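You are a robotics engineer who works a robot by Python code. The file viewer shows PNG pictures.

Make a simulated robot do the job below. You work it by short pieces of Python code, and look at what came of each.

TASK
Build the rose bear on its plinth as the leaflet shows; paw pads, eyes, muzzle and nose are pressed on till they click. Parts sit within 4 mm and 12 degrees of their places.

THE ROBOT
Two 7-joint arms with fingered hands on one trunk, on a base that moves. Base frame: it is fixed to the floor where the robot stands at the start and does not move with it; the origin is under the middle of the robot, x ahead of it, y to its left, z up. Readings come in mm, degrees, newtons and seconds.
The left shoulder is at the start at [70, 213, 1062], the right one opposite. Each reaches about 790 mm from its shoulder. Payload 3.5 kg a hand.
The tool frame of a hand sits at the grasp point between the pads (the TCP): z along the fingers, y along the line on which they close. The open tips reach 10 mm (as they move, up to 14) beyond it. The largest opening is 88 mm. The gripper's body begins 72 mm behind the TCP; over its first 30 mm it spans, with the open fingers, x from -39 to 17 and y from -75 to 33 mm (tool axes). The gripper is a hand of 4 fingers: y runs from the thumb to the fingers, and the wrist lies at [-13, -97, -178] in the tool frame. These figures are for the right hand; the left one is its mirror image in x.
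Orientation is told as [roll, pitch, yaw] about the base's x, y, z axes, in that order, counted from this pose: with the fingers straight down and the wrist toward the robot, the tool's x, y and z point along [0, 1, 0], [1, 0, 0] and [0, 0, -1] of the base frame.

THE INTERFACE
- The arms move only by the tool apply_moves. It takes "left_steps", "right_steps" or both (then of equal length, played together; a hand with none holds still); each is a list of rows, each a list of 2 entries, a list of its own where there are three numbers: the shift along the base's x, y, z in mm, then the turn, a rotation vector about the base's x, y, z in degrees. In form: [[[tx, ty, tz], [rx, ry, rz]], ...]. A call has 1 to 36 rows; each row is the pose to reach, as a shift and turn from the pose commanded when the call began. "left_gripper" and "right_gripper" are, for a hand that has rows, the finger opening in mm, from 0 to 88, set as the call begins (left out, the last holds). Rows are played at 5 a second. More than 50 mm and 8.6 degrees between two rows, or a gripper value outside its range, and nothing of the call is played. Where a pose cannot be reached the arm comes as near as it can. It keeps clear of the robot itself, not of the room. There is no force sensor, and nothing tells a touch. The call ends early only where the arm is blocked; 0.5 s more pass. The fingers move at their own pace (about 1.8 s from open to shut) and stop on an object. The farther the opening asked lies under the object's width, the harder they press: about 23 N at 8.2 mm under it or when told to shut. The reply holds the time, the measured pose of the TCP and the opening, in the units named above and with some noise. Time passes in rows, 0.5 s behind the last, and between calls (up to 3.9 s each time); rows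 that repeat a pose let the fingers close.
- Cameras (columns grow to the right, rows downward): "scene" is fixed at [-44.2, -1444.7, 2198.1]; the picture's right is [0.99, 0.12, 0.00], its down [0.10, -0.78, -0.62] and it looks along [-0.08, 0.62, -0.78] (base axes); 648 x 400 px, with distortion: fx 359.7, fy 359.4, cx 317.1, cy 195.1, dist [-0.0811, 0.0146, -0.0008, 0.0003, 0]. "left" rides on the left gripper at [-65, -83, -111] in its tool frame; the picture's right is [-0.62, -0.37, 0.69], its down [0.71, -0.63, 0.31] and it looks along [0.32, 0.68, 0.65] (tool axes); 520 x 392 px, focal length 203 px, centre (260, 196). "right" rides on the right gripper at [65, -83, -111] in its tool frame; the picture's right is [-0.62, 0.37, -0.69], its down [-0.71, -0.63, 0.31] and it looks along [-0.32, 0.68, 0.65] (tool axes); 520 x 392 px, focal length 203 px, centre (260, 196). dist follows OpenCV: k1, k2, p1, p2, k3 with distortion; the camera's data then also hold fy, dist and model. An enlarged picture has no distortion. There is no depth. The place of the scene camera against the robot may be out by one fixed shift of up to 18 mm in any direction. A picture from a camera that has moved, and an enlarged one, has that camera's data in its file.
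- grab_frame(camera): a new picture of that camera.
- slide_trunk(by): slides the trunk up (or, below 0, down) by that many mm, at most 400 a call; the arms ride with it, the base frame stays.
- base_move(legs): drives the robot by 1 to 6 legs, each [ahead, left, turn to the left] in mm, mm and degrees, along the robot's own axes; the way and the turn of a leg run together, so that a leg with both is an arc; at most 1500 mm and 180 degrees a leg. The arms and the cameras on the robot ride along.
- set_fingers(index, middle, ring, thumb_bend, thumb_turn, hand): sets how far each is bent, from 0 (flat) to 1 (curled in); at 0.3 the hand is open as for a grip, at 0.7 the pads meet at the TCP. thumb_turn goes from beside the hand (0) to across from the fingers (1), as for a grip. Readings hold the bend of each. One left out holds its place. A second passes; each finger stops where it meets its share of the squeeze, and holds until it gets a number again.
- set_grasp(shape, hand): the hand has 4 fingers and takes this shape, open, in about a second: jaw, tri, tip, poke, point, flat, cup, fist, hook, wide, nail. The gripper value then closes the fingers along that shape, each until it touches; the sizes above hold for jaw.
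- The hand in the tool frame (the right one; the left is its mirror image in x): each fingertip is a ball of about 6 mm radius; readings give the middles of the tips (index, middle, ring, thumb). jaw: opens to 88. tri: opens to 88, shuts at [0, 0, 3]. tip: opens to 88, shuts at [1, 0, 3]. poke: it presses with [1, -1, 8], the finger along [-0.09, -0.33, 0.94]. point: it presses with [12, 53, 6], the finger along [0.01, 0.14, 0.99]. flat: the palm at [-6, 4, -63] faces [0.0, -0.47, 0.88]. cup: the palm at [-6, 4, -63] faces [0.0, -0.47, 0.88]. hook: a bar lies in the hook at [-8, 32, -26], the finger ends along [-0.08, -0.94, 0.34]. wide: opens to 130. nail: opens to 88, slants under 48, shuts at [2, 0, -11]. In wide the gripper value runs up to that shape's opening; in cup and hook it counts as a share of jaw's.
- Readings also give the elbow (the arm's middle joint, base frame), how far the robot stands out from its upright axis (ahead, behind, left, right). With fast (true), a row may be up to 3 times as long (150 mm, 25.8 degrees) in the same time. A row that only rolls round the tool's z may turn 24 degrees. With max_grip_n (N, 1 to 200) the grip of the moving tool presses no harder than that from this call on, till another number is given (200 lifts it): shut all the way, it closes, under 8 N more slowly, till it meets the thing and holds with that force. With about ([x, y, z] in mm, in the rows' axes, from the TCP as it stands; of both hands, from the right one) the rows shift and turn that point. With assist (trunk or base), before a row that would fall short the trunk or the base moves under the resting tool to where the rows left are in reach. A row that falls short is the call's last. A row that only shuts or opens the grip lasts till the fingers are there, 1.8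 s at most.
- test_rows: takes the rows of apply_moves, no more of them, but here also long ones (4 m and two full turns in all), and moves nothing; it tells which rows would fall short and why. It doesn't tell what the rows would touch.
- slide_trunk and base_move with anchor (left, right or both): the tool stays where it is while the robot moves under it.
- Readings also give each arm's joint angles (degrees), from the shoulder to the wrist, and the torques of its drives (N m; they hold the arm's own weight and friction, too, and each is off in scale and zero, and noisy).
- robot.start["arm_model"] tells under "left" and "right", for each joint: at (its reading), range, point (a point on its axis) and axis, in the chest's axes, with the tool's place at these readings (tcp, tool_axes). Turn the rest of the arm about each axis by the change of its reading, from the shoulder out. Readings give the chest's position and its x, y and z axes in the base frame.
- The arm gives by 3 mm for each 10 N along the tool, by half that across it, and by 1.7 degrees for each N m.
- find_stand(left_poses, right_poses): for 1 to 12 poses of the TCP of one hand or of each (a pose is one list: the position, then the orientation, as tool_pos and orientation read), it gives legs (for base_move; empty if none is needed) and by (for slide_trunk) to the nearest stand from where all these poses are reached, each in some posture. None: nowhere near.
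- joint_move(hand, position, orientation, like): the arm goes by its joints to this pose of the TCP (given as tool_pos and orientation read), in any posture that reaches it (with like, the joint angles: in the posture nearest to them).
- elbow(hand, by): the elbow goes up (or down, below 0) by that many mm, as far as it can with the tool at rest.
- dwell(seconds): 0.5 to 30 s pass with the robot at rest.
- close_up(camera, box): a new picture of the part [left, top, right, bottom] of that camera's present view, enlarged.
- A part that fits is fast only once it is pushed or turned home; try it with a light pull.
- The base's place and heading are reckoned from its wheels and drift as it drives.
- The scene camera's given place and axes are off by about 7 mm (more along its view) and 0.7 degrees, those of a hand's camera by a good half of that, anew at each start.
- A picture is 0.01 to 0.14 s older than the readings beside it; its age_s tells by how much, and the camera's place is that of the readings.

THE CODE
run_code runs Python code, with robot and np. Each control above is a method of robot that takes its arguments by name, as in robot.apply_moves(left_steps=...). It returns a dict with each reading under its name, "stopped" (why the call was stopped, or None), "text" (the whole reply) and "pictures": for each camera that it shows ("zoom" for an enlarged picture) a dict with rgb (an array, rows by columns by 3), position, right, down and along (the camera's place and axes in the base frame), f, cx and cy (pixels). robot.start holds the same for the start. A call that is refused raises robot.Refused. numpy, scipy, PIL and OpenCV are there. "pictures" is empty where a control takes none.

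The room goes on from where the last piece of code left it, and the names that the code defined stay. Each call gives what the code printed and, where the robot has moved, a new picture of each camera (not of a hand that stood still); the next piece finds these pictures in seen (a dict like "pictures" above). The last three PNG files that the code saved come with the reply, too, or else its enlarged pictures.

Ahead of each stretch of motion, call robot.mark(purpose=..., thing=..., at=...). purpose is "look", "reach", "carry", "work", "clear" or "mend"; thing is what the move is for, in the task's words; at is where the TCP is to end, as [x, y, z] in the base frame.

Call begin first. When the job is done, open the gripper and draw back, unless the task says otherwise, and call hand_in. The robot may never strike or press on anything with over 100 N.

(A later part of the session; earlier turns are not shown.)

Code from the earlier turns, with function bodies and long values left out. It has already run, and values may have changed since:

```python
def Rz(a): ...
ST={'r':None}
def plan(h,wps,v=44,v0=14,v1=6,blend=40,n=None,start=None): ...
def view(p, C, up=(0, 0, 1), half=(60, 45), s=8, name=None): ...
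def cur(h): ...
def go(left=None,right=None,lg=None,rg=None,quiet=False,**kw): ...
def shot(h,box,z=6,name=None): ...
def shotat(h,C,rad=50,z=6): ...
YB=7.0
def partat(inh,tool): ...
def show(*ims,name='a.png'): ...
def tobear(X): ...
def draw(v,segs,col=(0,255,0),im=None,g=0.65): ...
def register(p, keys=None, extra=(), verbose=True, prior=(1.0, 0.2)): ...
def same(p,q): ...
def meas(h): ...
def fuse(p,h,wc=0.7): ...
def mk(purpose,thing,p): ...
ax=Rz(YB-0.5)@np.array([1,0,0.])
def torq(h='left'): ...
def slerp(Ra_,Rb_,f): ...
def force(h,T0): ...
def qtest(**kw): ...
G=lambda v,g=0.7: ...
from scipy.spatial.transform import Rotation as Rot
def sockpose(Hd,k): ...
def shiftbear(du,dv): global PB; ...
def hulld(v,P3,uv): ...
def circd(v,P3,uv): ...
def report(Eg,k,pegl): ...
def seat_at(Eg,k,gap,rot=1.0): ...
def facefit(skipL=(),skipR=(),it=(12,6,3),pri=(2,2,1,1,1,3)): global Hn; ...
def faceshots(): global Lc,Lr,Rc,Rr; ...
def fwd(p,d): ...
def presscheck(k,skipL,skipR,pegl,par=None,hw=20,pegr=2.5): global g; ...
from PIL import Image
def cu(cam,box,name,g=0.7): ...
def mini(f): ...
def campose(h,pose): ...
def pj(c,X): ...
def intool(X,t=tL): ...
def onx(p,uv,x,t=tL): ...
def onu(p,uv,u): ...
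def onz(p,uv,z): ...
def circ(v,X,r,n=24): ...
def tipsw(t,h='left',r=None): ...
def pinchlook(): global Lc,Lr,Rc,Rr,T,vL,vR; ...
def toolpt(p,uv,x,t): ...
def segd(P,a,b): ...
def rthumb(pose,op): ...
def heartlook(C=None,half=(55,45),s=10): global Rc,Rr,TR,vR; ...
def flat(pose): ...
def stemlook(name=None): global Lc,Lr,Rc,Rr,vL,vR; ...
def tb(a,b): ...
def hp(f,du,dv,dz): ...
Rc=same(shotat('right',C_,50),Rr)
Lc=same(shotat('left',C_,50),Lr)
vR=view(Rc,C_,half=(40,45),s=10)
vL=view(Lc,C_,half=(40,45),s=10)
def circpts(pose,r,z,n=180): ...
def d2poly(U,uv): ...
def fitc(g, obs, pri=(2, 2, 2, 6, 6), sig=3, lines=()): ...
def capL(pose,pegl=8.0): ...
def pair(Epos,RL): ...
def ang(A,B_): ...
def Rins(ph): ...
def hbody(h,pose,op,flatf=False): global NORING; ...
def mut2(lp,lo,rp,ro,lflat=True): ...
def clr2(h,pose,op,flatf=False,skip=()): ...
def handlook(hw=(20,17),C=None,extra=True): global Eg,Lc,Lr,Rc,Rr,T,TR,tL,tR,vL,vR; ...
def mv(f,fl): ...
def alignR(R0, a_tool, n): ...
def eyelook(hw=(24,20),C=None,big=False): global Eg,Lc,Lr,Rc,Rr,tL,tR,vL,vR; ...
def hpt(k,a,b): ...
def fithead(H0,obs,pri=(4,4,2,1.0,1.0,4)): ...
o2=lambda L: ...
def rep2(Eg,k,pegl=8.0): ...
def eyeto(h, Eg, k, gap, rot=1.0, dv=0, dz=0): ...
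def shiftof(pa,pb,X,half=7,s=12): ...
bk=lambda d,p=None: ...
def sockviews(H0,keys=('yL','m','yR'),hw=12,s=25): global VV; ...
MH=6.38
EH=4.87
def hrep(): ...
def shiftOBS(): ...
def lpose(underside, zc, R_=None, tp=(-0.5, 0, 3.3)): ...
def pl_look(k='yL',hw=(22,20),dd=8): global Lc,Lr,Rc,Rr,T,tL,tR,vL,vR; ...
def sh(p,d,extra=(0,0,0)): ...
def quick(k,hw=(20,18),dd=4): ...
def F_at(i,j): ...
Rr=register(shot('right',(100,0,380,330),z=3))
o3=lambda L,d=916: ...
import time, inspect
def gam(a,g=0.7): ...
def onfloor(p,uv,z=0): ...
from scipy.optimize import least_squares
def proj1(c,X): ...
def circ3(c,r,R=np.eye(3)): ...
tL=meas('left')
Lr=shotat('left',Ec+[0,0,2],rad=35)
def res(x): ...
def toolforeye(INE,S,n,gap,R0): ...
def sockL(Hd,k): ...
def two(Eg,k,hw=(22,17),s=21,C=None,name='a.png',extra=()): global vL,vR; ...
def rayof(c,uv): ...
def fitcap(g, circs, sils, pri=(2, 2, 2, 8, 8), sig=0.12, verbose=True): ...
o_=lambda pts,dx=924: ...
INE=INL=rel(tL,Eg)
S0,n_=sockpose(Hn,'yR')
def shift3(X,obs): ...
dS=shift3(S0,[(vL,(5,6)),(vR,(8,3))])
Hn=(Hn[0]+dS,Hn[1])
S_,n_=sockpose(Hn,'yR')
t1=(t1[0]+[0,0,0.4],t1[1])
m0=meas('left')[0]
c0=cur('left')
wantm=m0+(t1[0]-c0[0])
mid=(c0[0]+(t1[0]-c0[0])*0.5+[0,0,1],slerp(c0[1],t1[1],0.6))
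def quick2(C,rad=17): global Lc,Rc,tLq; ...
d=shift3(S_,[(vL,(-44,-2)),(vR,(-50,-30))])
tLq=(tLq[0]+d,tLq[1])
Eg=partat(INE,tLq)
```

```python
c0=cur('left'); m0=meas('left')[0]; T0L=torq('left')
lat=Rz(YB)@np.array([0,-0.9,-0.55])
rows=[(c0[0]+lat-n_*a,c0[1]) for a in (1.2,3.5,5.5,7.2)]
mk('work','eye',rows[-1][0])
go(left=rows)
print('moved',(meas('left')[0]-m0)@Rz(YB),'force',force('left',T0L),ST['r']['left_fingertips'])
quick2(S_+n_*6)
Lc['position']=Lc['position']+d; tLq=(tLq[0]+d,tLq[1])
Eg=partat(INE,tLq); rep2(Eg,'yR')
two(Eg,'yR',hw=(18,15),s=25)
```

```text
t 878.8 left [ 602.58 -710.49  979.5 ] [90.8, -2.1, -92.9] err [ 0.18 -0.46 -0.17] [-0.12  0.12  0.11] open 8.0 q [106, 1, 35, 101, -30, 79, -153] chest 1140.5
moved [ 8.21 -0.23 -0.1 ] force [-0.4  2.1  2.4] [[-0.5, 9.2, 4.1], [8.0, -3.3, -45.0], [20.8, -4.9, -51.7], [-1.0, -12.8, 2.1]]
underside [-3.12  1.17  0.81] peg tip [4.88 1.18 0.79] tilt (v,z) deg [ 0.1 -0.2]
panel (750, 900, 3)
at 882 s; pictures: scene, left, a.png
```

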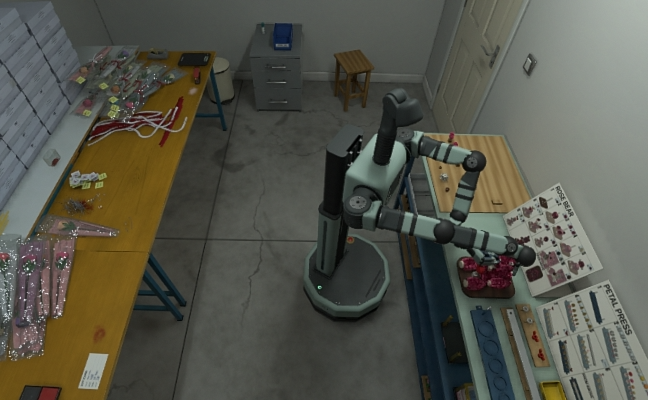

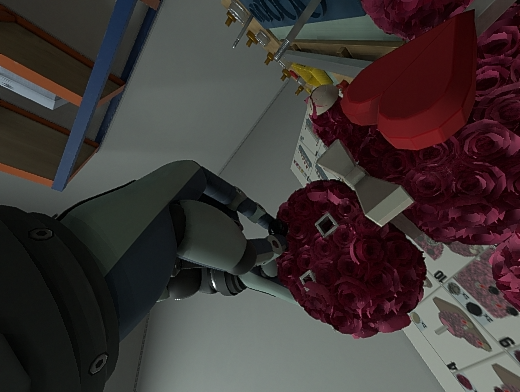

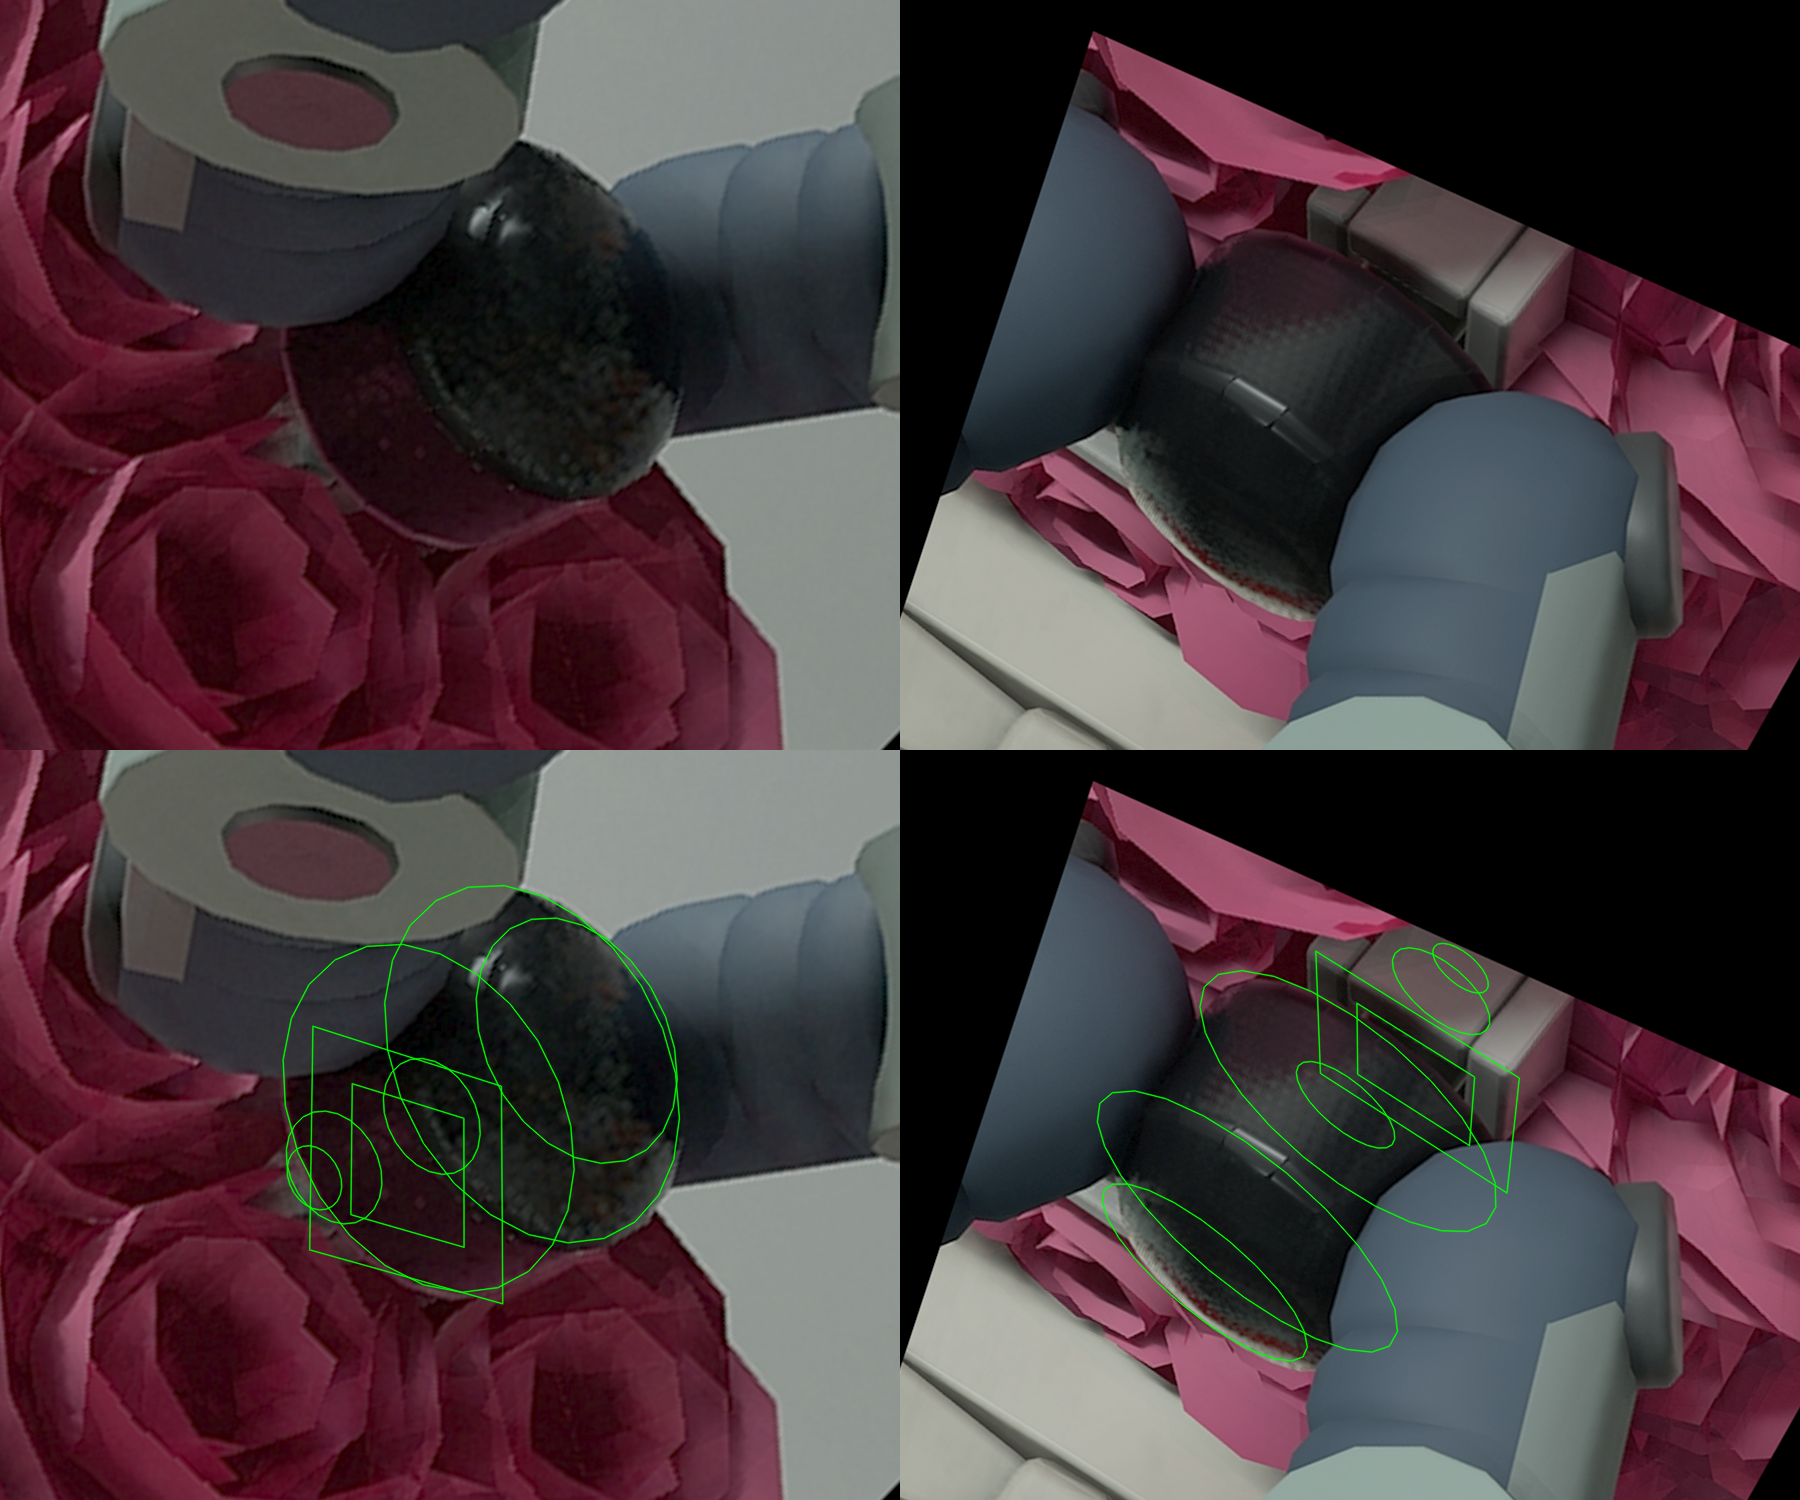

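```python
c0=cur('left'); m1=meas('left')[0]
t2=(c0[0]-n_*1.5+Rz(YB)@np.array([0,-0.4,0]),c0[1])
go(left=[t2])
print('moved',(meas('left')[0]-m1)@Rz(YB),'force',force('left',T0L))
go(left=[t2],lg=26,max_grip_n=15)
print(ST['r']['left_fingertips'])
quick2(S_+n_*5,rad=20)
Lc['position']=Lc['position']+d
Eg=(S_+n_*2,Eg[1])
two(Eg,'yR',hw=(18,15),s=25)
```

```text
t 884.2 left [ 603.88 -711.59  980.5 ] [90.8, -2.1, -92.9] err [-0.05 -1.16  0.82] [-0.12  0.12  0.11] open 8.0 q [105, 1, 36, 100, -30, 79, -153] chest 1140.5
moved [ 1.2  -1.21  1.  ] force [-0.2  1.7  1.5]
t 886.3 left [ 601.98 -711.3   980.3 ] [90.7, -2.0, -92.7] err [-1.95 -0.87  0.62] [-0.01  0.22  0.31] open 32.5 q [105, 1, 36, 100, -30, 79, -153] chest 1140.5
[[-0.6, 19.1, 2.8], [7.2, -4.0, -39.4], [21.5, -6.0, -46.7], [0.1, -27.2, 3.1]]
panel (750, 900, 3)
at 889 s; pictures: scene, left, a.png
```

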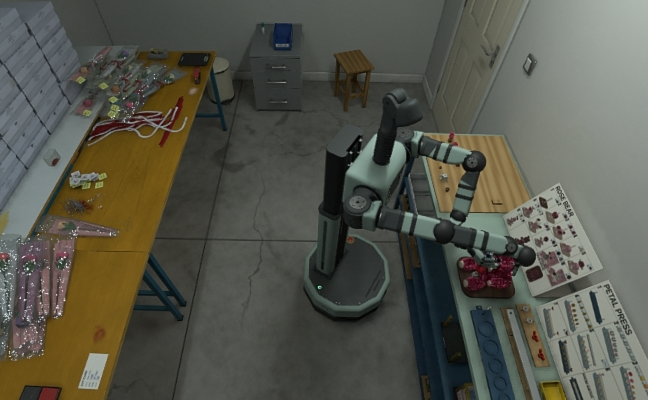

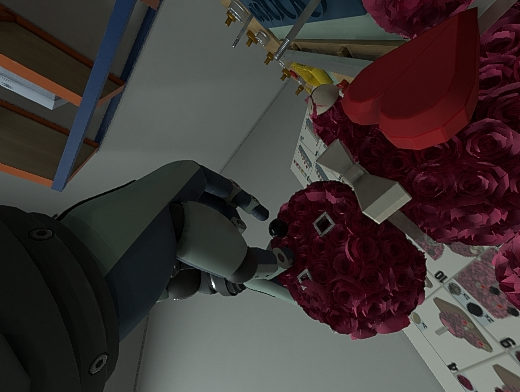

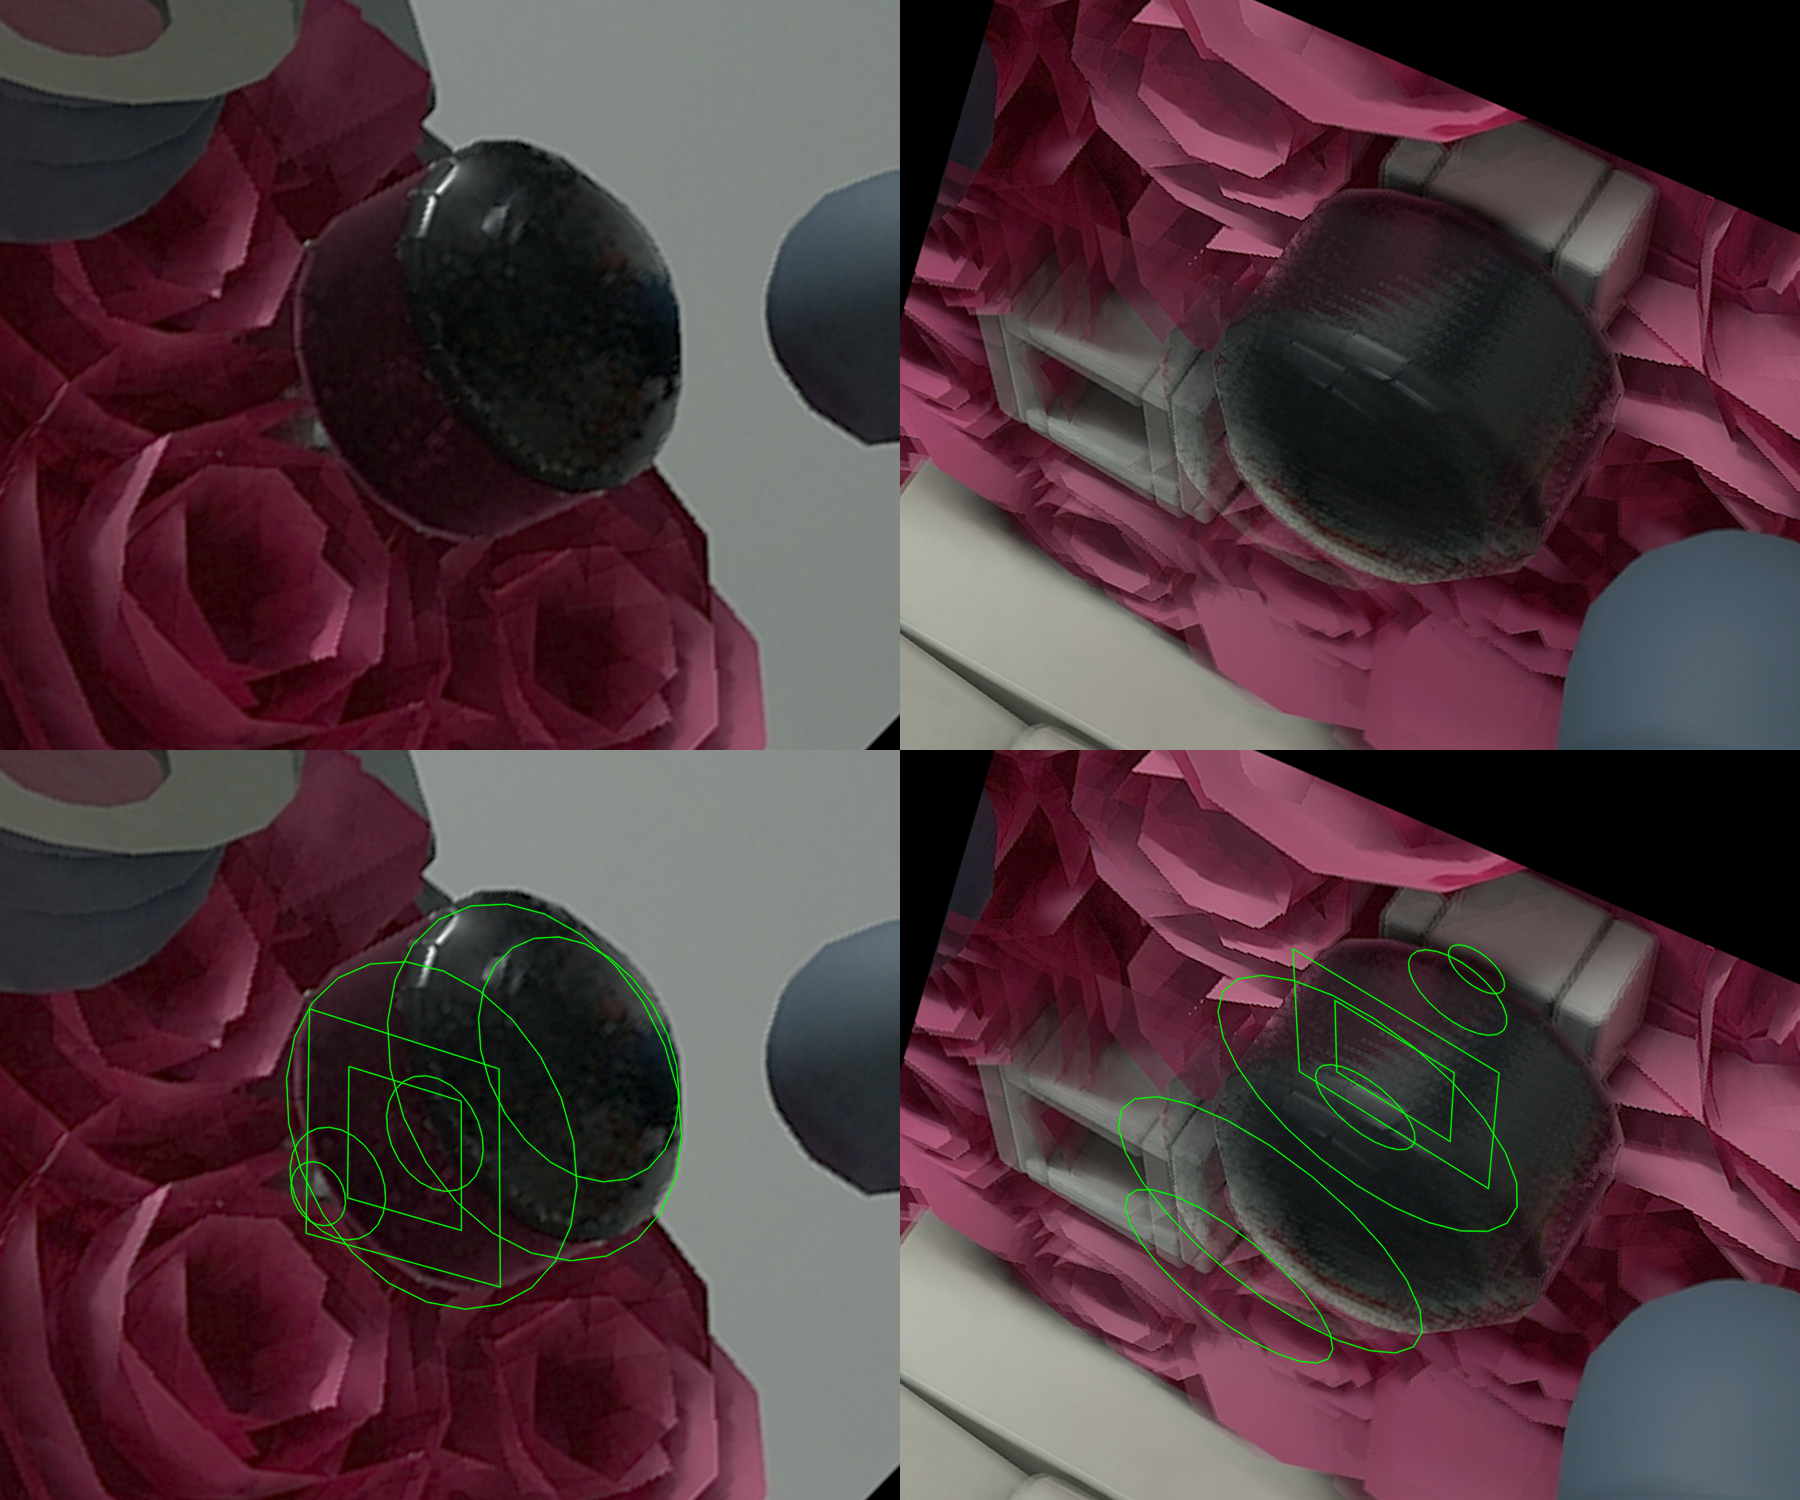

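```python
c0=cur('left')
t3=(c0[0]+n_*16+Rz(YB)@np.array([0,0,-3.0]),c0[1])
mk('work','eye',t3[0])
go(left=[(c0[0]+n_*5,c0[1]),(c0[0]+n_*12+[0,0,-1.5],c0[1]),t3])
faceshots()
Eg=(S_+n_*2,Eg[1])
def face2(Eg=None,hw=(42,30),s=11.5,name='a.png',C=None,extra=()):
    global vL,vR
    C=Hn[0]+Hn[1]@np.array([-38,0,48.]) if C is None else C
    vL=view(Lc,C,half=hw,s=s); vR=view(Rc,C,half=hw,s=s)
    seg=sum([sockL(Hn,k) for k in('yL','yR','m')],[])+(capL(Eg) if Eg else [])+list(extra)
    Image.fromarray(np.vstack([np.hstack([G(vL),G(vR)]),np.hstack([draw(vL,seg),draw(vR,seg)])])).save(name); print('panel',vL['rgb'].shape)
face2(Eg)
```

```text
t 891.1 left [ 586.69 -712.07  976.8 ] [90.7, -2.0, -92.9] err [-1.25 -1.51  0.22] [-0.01  0.22  0.11] open 26.0 q [106, -1, 35, 102, -30, 82, -152] chest 1140.5
reg right 263 d [-0.47  1.35 -0.1   0.01  0.04  0.19] rms 0.06 true-cmd [-3.19  1.44 -0.83] [0.33 0.01 0.01]
reg left 98 d [ 0.48  2.44 -1.3   0.08  0.02  0.08] rms 0.1 true-cmd [-0.21  1.96 -1.44] [0.13 0.26 0.19]
panel (690, 966, 3)
at 923 s; pictures: scene, left, a.png
```

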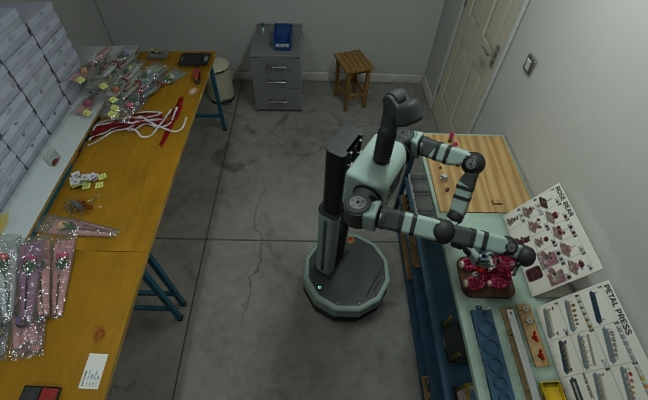

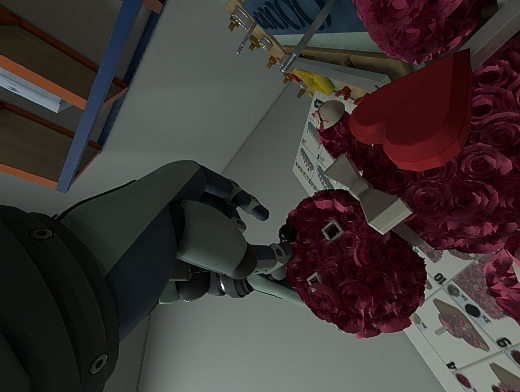

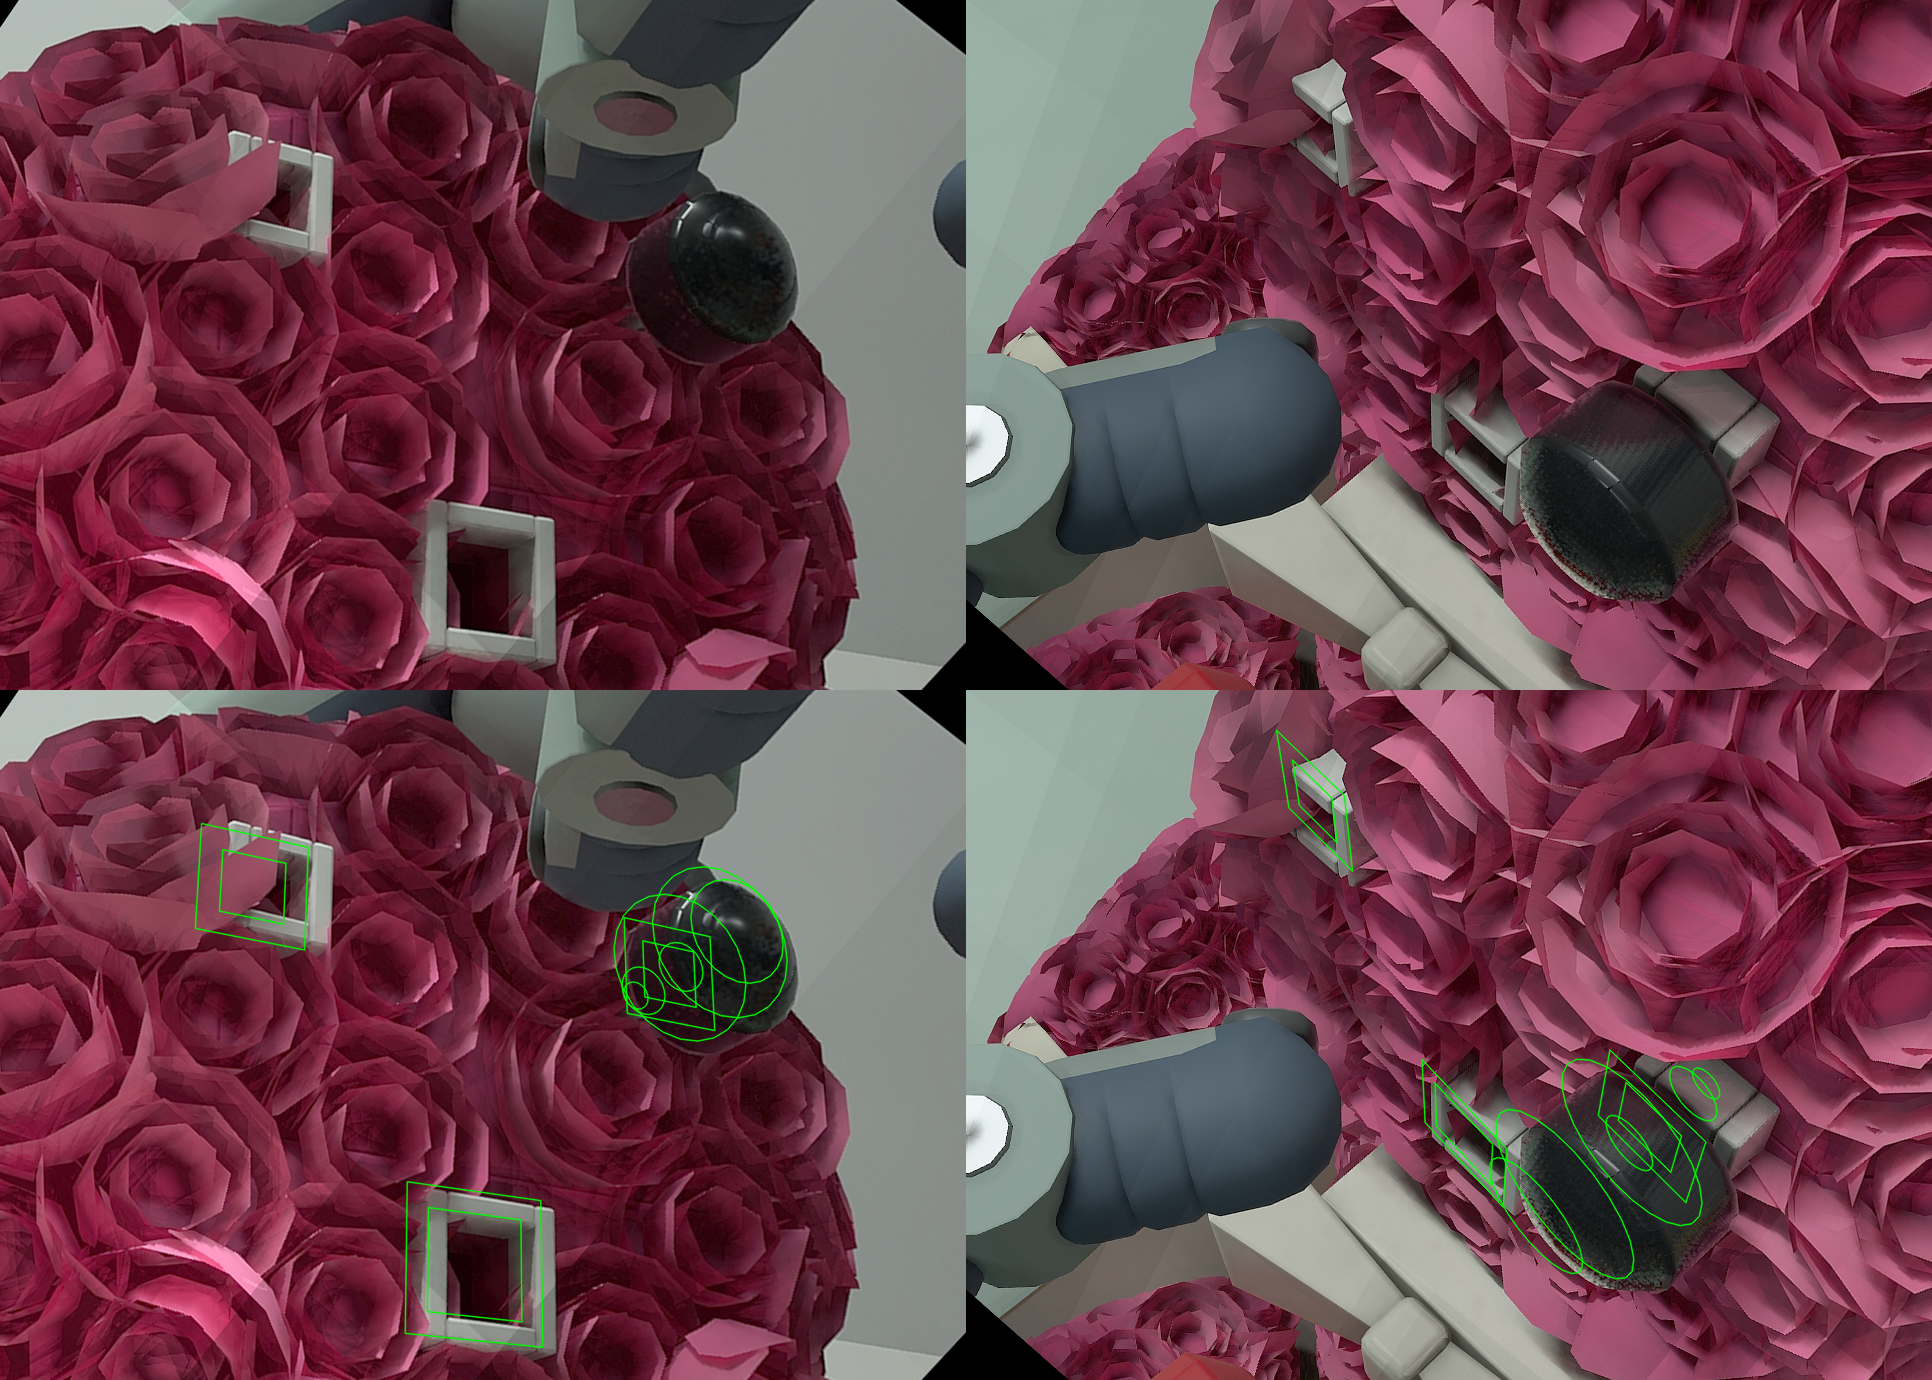

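```python
def corner(Hd,k,a,b,ins=0.15):
    S,n=sockpose(Hd,k); h=(EH if k[0]=='y' else MH)-ins; return S+a*h*Hd[1][:,1]+b*h*Hd[1][:,2]
def fitH(H0,obs,pri=(2,2,0.6,0.6,0.6,4),sig=2.5):
    def pose(x): return (H0[0]+Rz(YB)@x[:3],Rz(YB)@Rot.from_rotvec(np.radians(x[3:])).as_matrix()@Rz(YB).T@H0[1])
    def res(x):
        Hd=pose(x); return np.r_[np.concatenate([(proj1(v,corner(Hd,k,a,b))-uv)/sig for v,k,a,b,uv in obs]),x/np.array(pri)]
    s=least_squares(res,np.zeros(6),loss='soft_l1'); print(np.round(s.x,2),np.round(s.fun[:-6]*sig).astype(int)); return pose(s.x)
W=966
obs=[(vL,'m',1,1,(427,500)),(vL,'m',-1,1,(554,518)),(vL,'m',-1,-1,(556,659)),(vL,'m',1,-1,(425,646)),(vL,'yL',1,1,(230,131)),(vL,'yL',-1,1,(333,157)),(vL,'yL',-1,-1,(328,255)),
     (vR,'m',1,-1,(1432-W,447)),(vR,'m',-1,1,(1517-W,457)),(vR,'m',-1,-1,(1515-W,522)),(vR,'yL',-1,1,(1345-W,118)),(vR,'yL',-1,-1,(1350-W,193)),(vR,'yR',1,1,(1634-W,375)),(vR,'yR',-1,1,(1724-W,455))]
Hn=fitH(Hn,obs); hrep()
S_,n_=sockpose(Hn,'yR')
def eyeat(k,gap):
    S,n=sockpose(Hn,k); return (S+n*gap,np.column_stack([Hn[1][:,2],Hn[1][:,1],-Hn[1][:,0]]))
Eg=eyeat('yR',1.5); print(np.linalg.det(Eg[1]))
two(Eg,'yR',hw=(18,15),s=25)
```

```text
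[ 0.14  0.64  0.11  0.17 -0.36  3.28] [ 1 -4 -1 -2 -2  0  0 -3 -1  0 -4  0 -2  2  0 -3  1 11 -1  2 -1  6  2  3 -1 -2  8  4]
head [  0.19  -1.92 119.38] [-0.11 -0.71 -1.58]
1.0000000000000004
panel (750, 900, 3)
at 923 s; pictures: a.png
```

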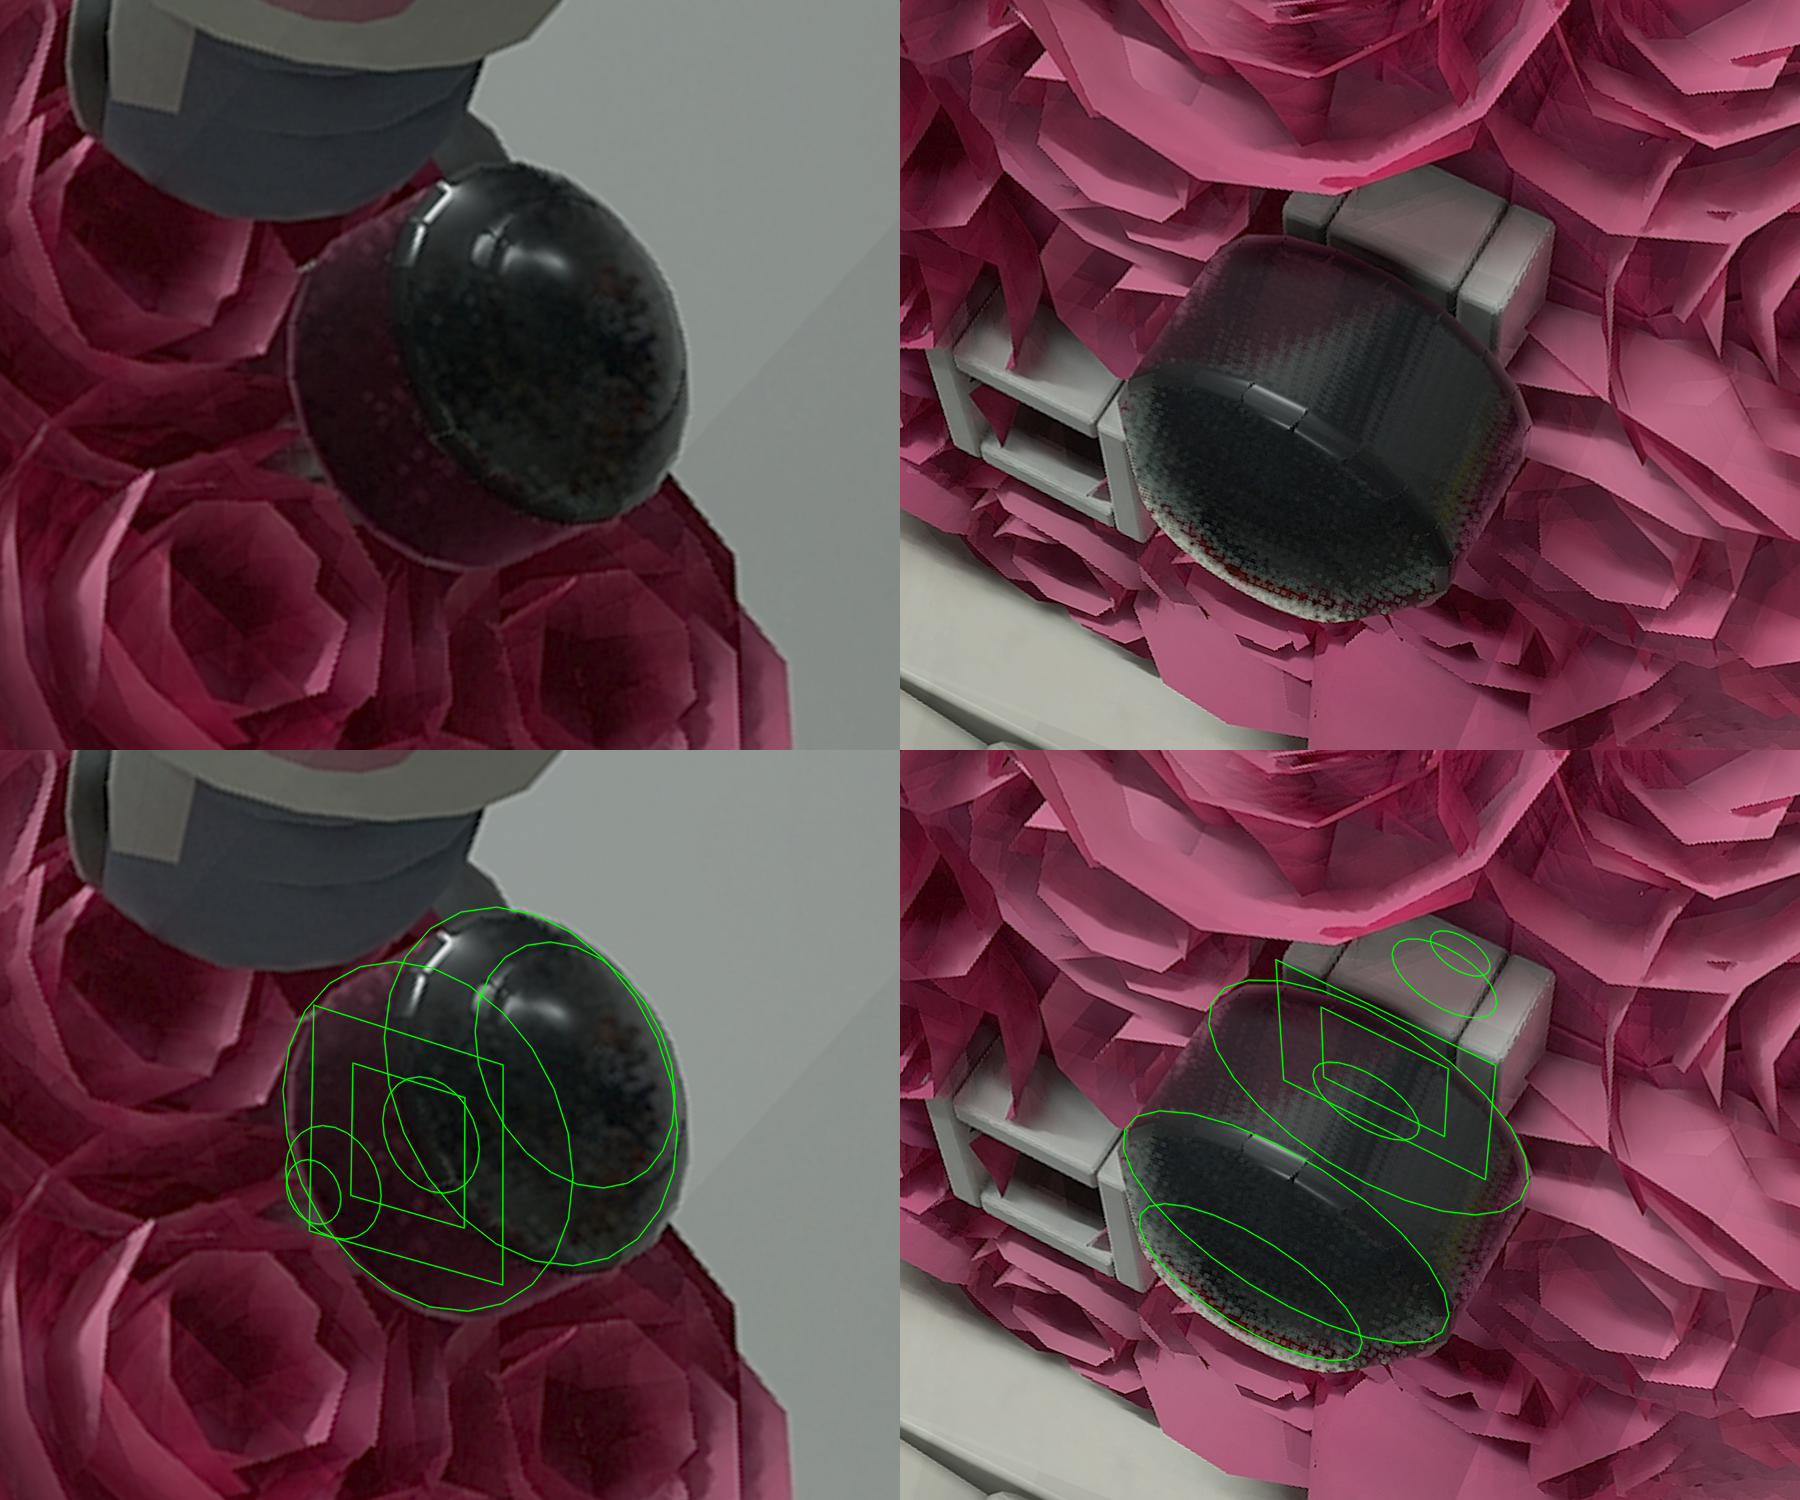

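```python
tRm=meas('right'); tp=tipsw(tRm,'right'); print(np.round(tobear(tp),1), tobear(cur('right')[0]),tobear(tRm[0]),tobear(Rr['tool'][0]))
hc=tobear(Hn[0]); i0=tobear(tp[0])
vt=hc[1]-15; ut=hc[0]+np.sqrt(62.0**2-15**2)
dRt=Rz(YB)@np.array([ut-i0[0],vt-i0[1],0]); print(dRt@Rz(YB))
PBR=(cur('right')[0]+dRt,cur('right')[1]); print(clr2('right',PBR,88,skip=('head',)), qtest(right=plan('right',[PBR],v=14)))
tLt=Lr['tool']; print('left true',tobear(tLt[0]),'cmd',tobear(cur('left')[0]),'meas',tobear(meas('left')[0]))
Rpr=alignR(cur('left')[1],np.array([0,0,-1.]),n_)
und=S_+n_*1.6+[0,0,-0.4]
want=und+n_*(18.6+2.0)-Rpr@np.array([-0.4,0.6,0])
PLP=(cur('left')[0]+want-tLt[0],Rpr); print(tobear(want),(want-tLt[0])@Rz(YB),ang(Rpr,cur('left')[1]))
```

```text
[[ 71.8   2.4 165.3]
 [ 83.6  -6.3 166.9]
 [ 93.5 -15.3 173.1]
 [ 10.2 -74.4 166.4]] [ 46.29 -37.42 170.09] [ 43.4  -36.95 168.12] [ 43.25 -35.7  169.26]
[-11.49 -19.27   0.  ]
(22.0, 'earsR') (True, 'test: every row is in reach')
left true [-64.19 -18.02 178.66] cmd [-64.17 -19.99 180.1 ] meas [-65.56 -21.38 180.32]
[-59.22 -20.52 177.24] [ 4.97 -2.5  -1.41] 6.460005511007292
at 926 s; pictures: scene
```

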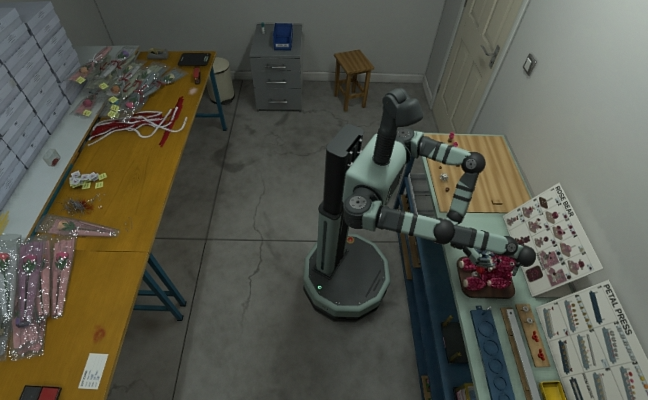

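```python
mk('work','eye',PLP[0])
rl=plan('left',[PLP],n=4); rr=plan('right',[(cur('right')[0]+dRt*[0.3,0.7,0],PBR[1]),PBR],n=4)
go(left=rl,right=rr,lg=4)
T0L=torq('left'); T0R=torq('right')
print(ST['r']['left_fingertips'],np.round(tobear(tipsw(meas('right'),'right')[0]),1))
Rr=register(shot('right',[180,0,520,392],z=3)) if False else Rr
def quick3(C,rad=20):
    global Lc,Rc
    Rc=shotat('right',C,rad=rad); Lc=shotat('left',C,rad=rad)
quick3(S_+n_*8)
two(Eg,'yR',hw=(20,16),s=22,C=S_+n_*8,extra=circ(Lc,tipsw(Lc['tool'])[0],6)+circ(Lc,tipsw(Lc['tool'])[3],6))
```

```text
t 928.5 left [ 594.09 -712.73  974.3 ] [90.4, -1.8, -86.7] err [ 0.97 -0.15 -0.87] [ 0.25  0.32 -0.16] open 5.1 q [100, 1, 44, 98, -25, 85, -157] chest 1140.5
t 928.5 right [ 686.1  -737.21  965.7 ] [-11.9, -0.3, 52.8] err [-3.79  0.71 -0.87] [ 0.3  -0.1  -0.26] open 78.6 q [102, -3, 45, 28, 18, -51, -94] chest 1140.5
[[-1.1, 3.7, 1.4], [7.4, -2.9, -42.5], [21.6, -6.1, -49.4], [0.0, -5.1, 0.2]] [ 59.5 -16.3 166.4]
panel (704, 880, 3)
at 932 s; pictures: scene, right, left, a.png
```

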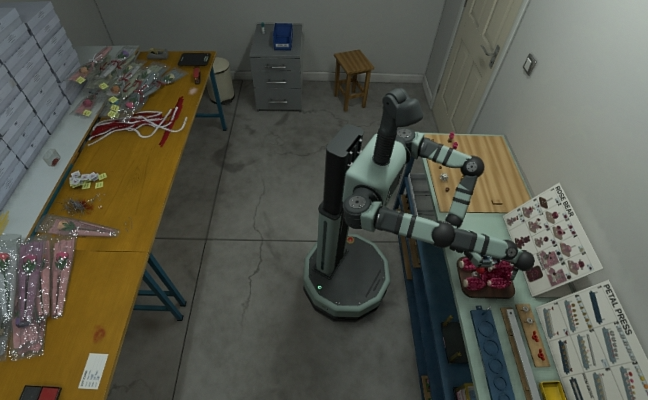

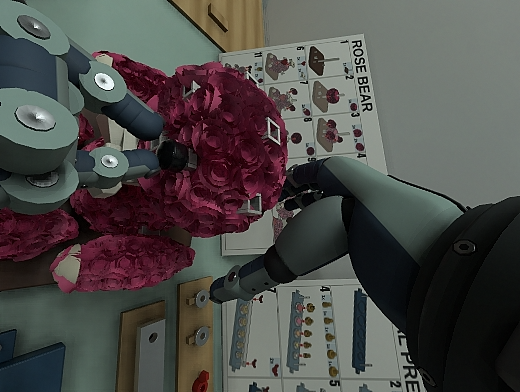

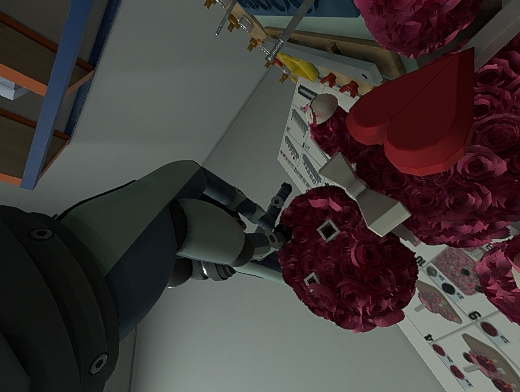

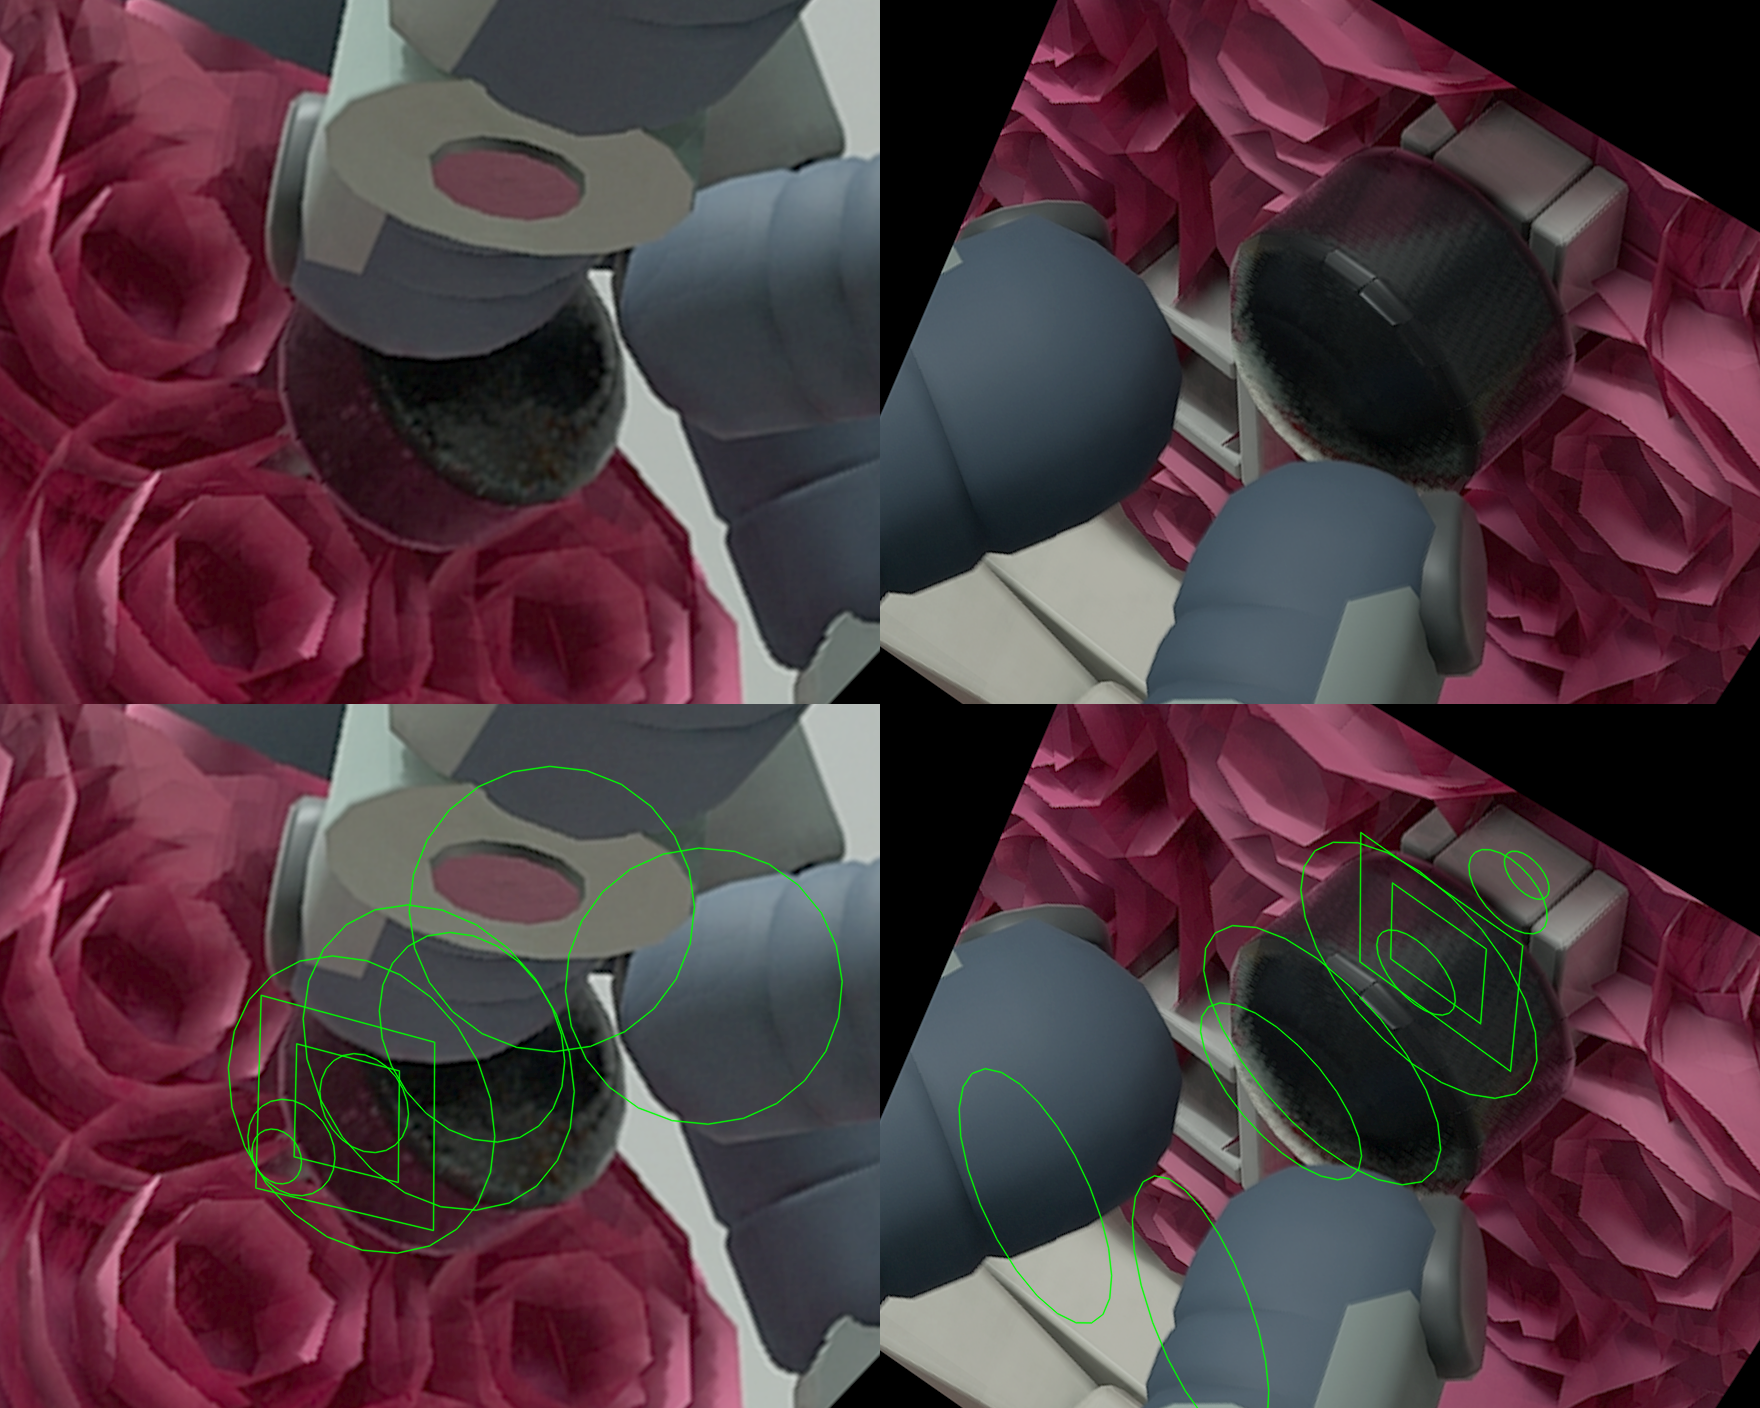

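```python
def camshift(v,X,duv):
    z=(X-v['position'])@v['along']; q=dict(v); q['position']=v['position']-(v['right']*duv[0]+v['down']*duv[1])*z/v['f']; return q
Eg=(und,Eg[1])
vL2=camshift(vL,S_,(48,-2)); vR2=camshift(vR,S_,(36,-5))
def tri2(obs):
    A=np.zeros((3,3)); b=np.zeros(3)
    for v,uv in obs:
        d=rayof(v,uv); M=np.eye(3)-np.outer(d,d); A+=M; b+=M@v['position']
    X=np.linalg.solve(A,b); return X,[round(float(np.linalg.norm(np.cross(X-v['position'],rayof(v,uv)))),2) for v,uv in obs]
Th,e1=tri2([(vL2,(435,215)),(vR2,(1025-880,385))]); Ix,e2=tri2([(vL2,(752,308)),(vR2,(1305-880,590))])
print((Th-und)@Hn[1],e1,(Ix-und)@Hn[1],e2)
segL=capL(Eg)+sockL(Hn,'yR')
show(draw(vL2,segL+circ(vL2,Th,6)+circ(vL2,Ix,6)),draw(vR2,segL+circ(vR2,Th,6)+circ(vR2,Ix,6)),name='a.png')
```

```text
[-17.73  10.18  -0.25] [0.2, 0.2] [-17.09  -6.79   0.15] [0.04, 0.04]
at 932 s; pictures: a.png
```

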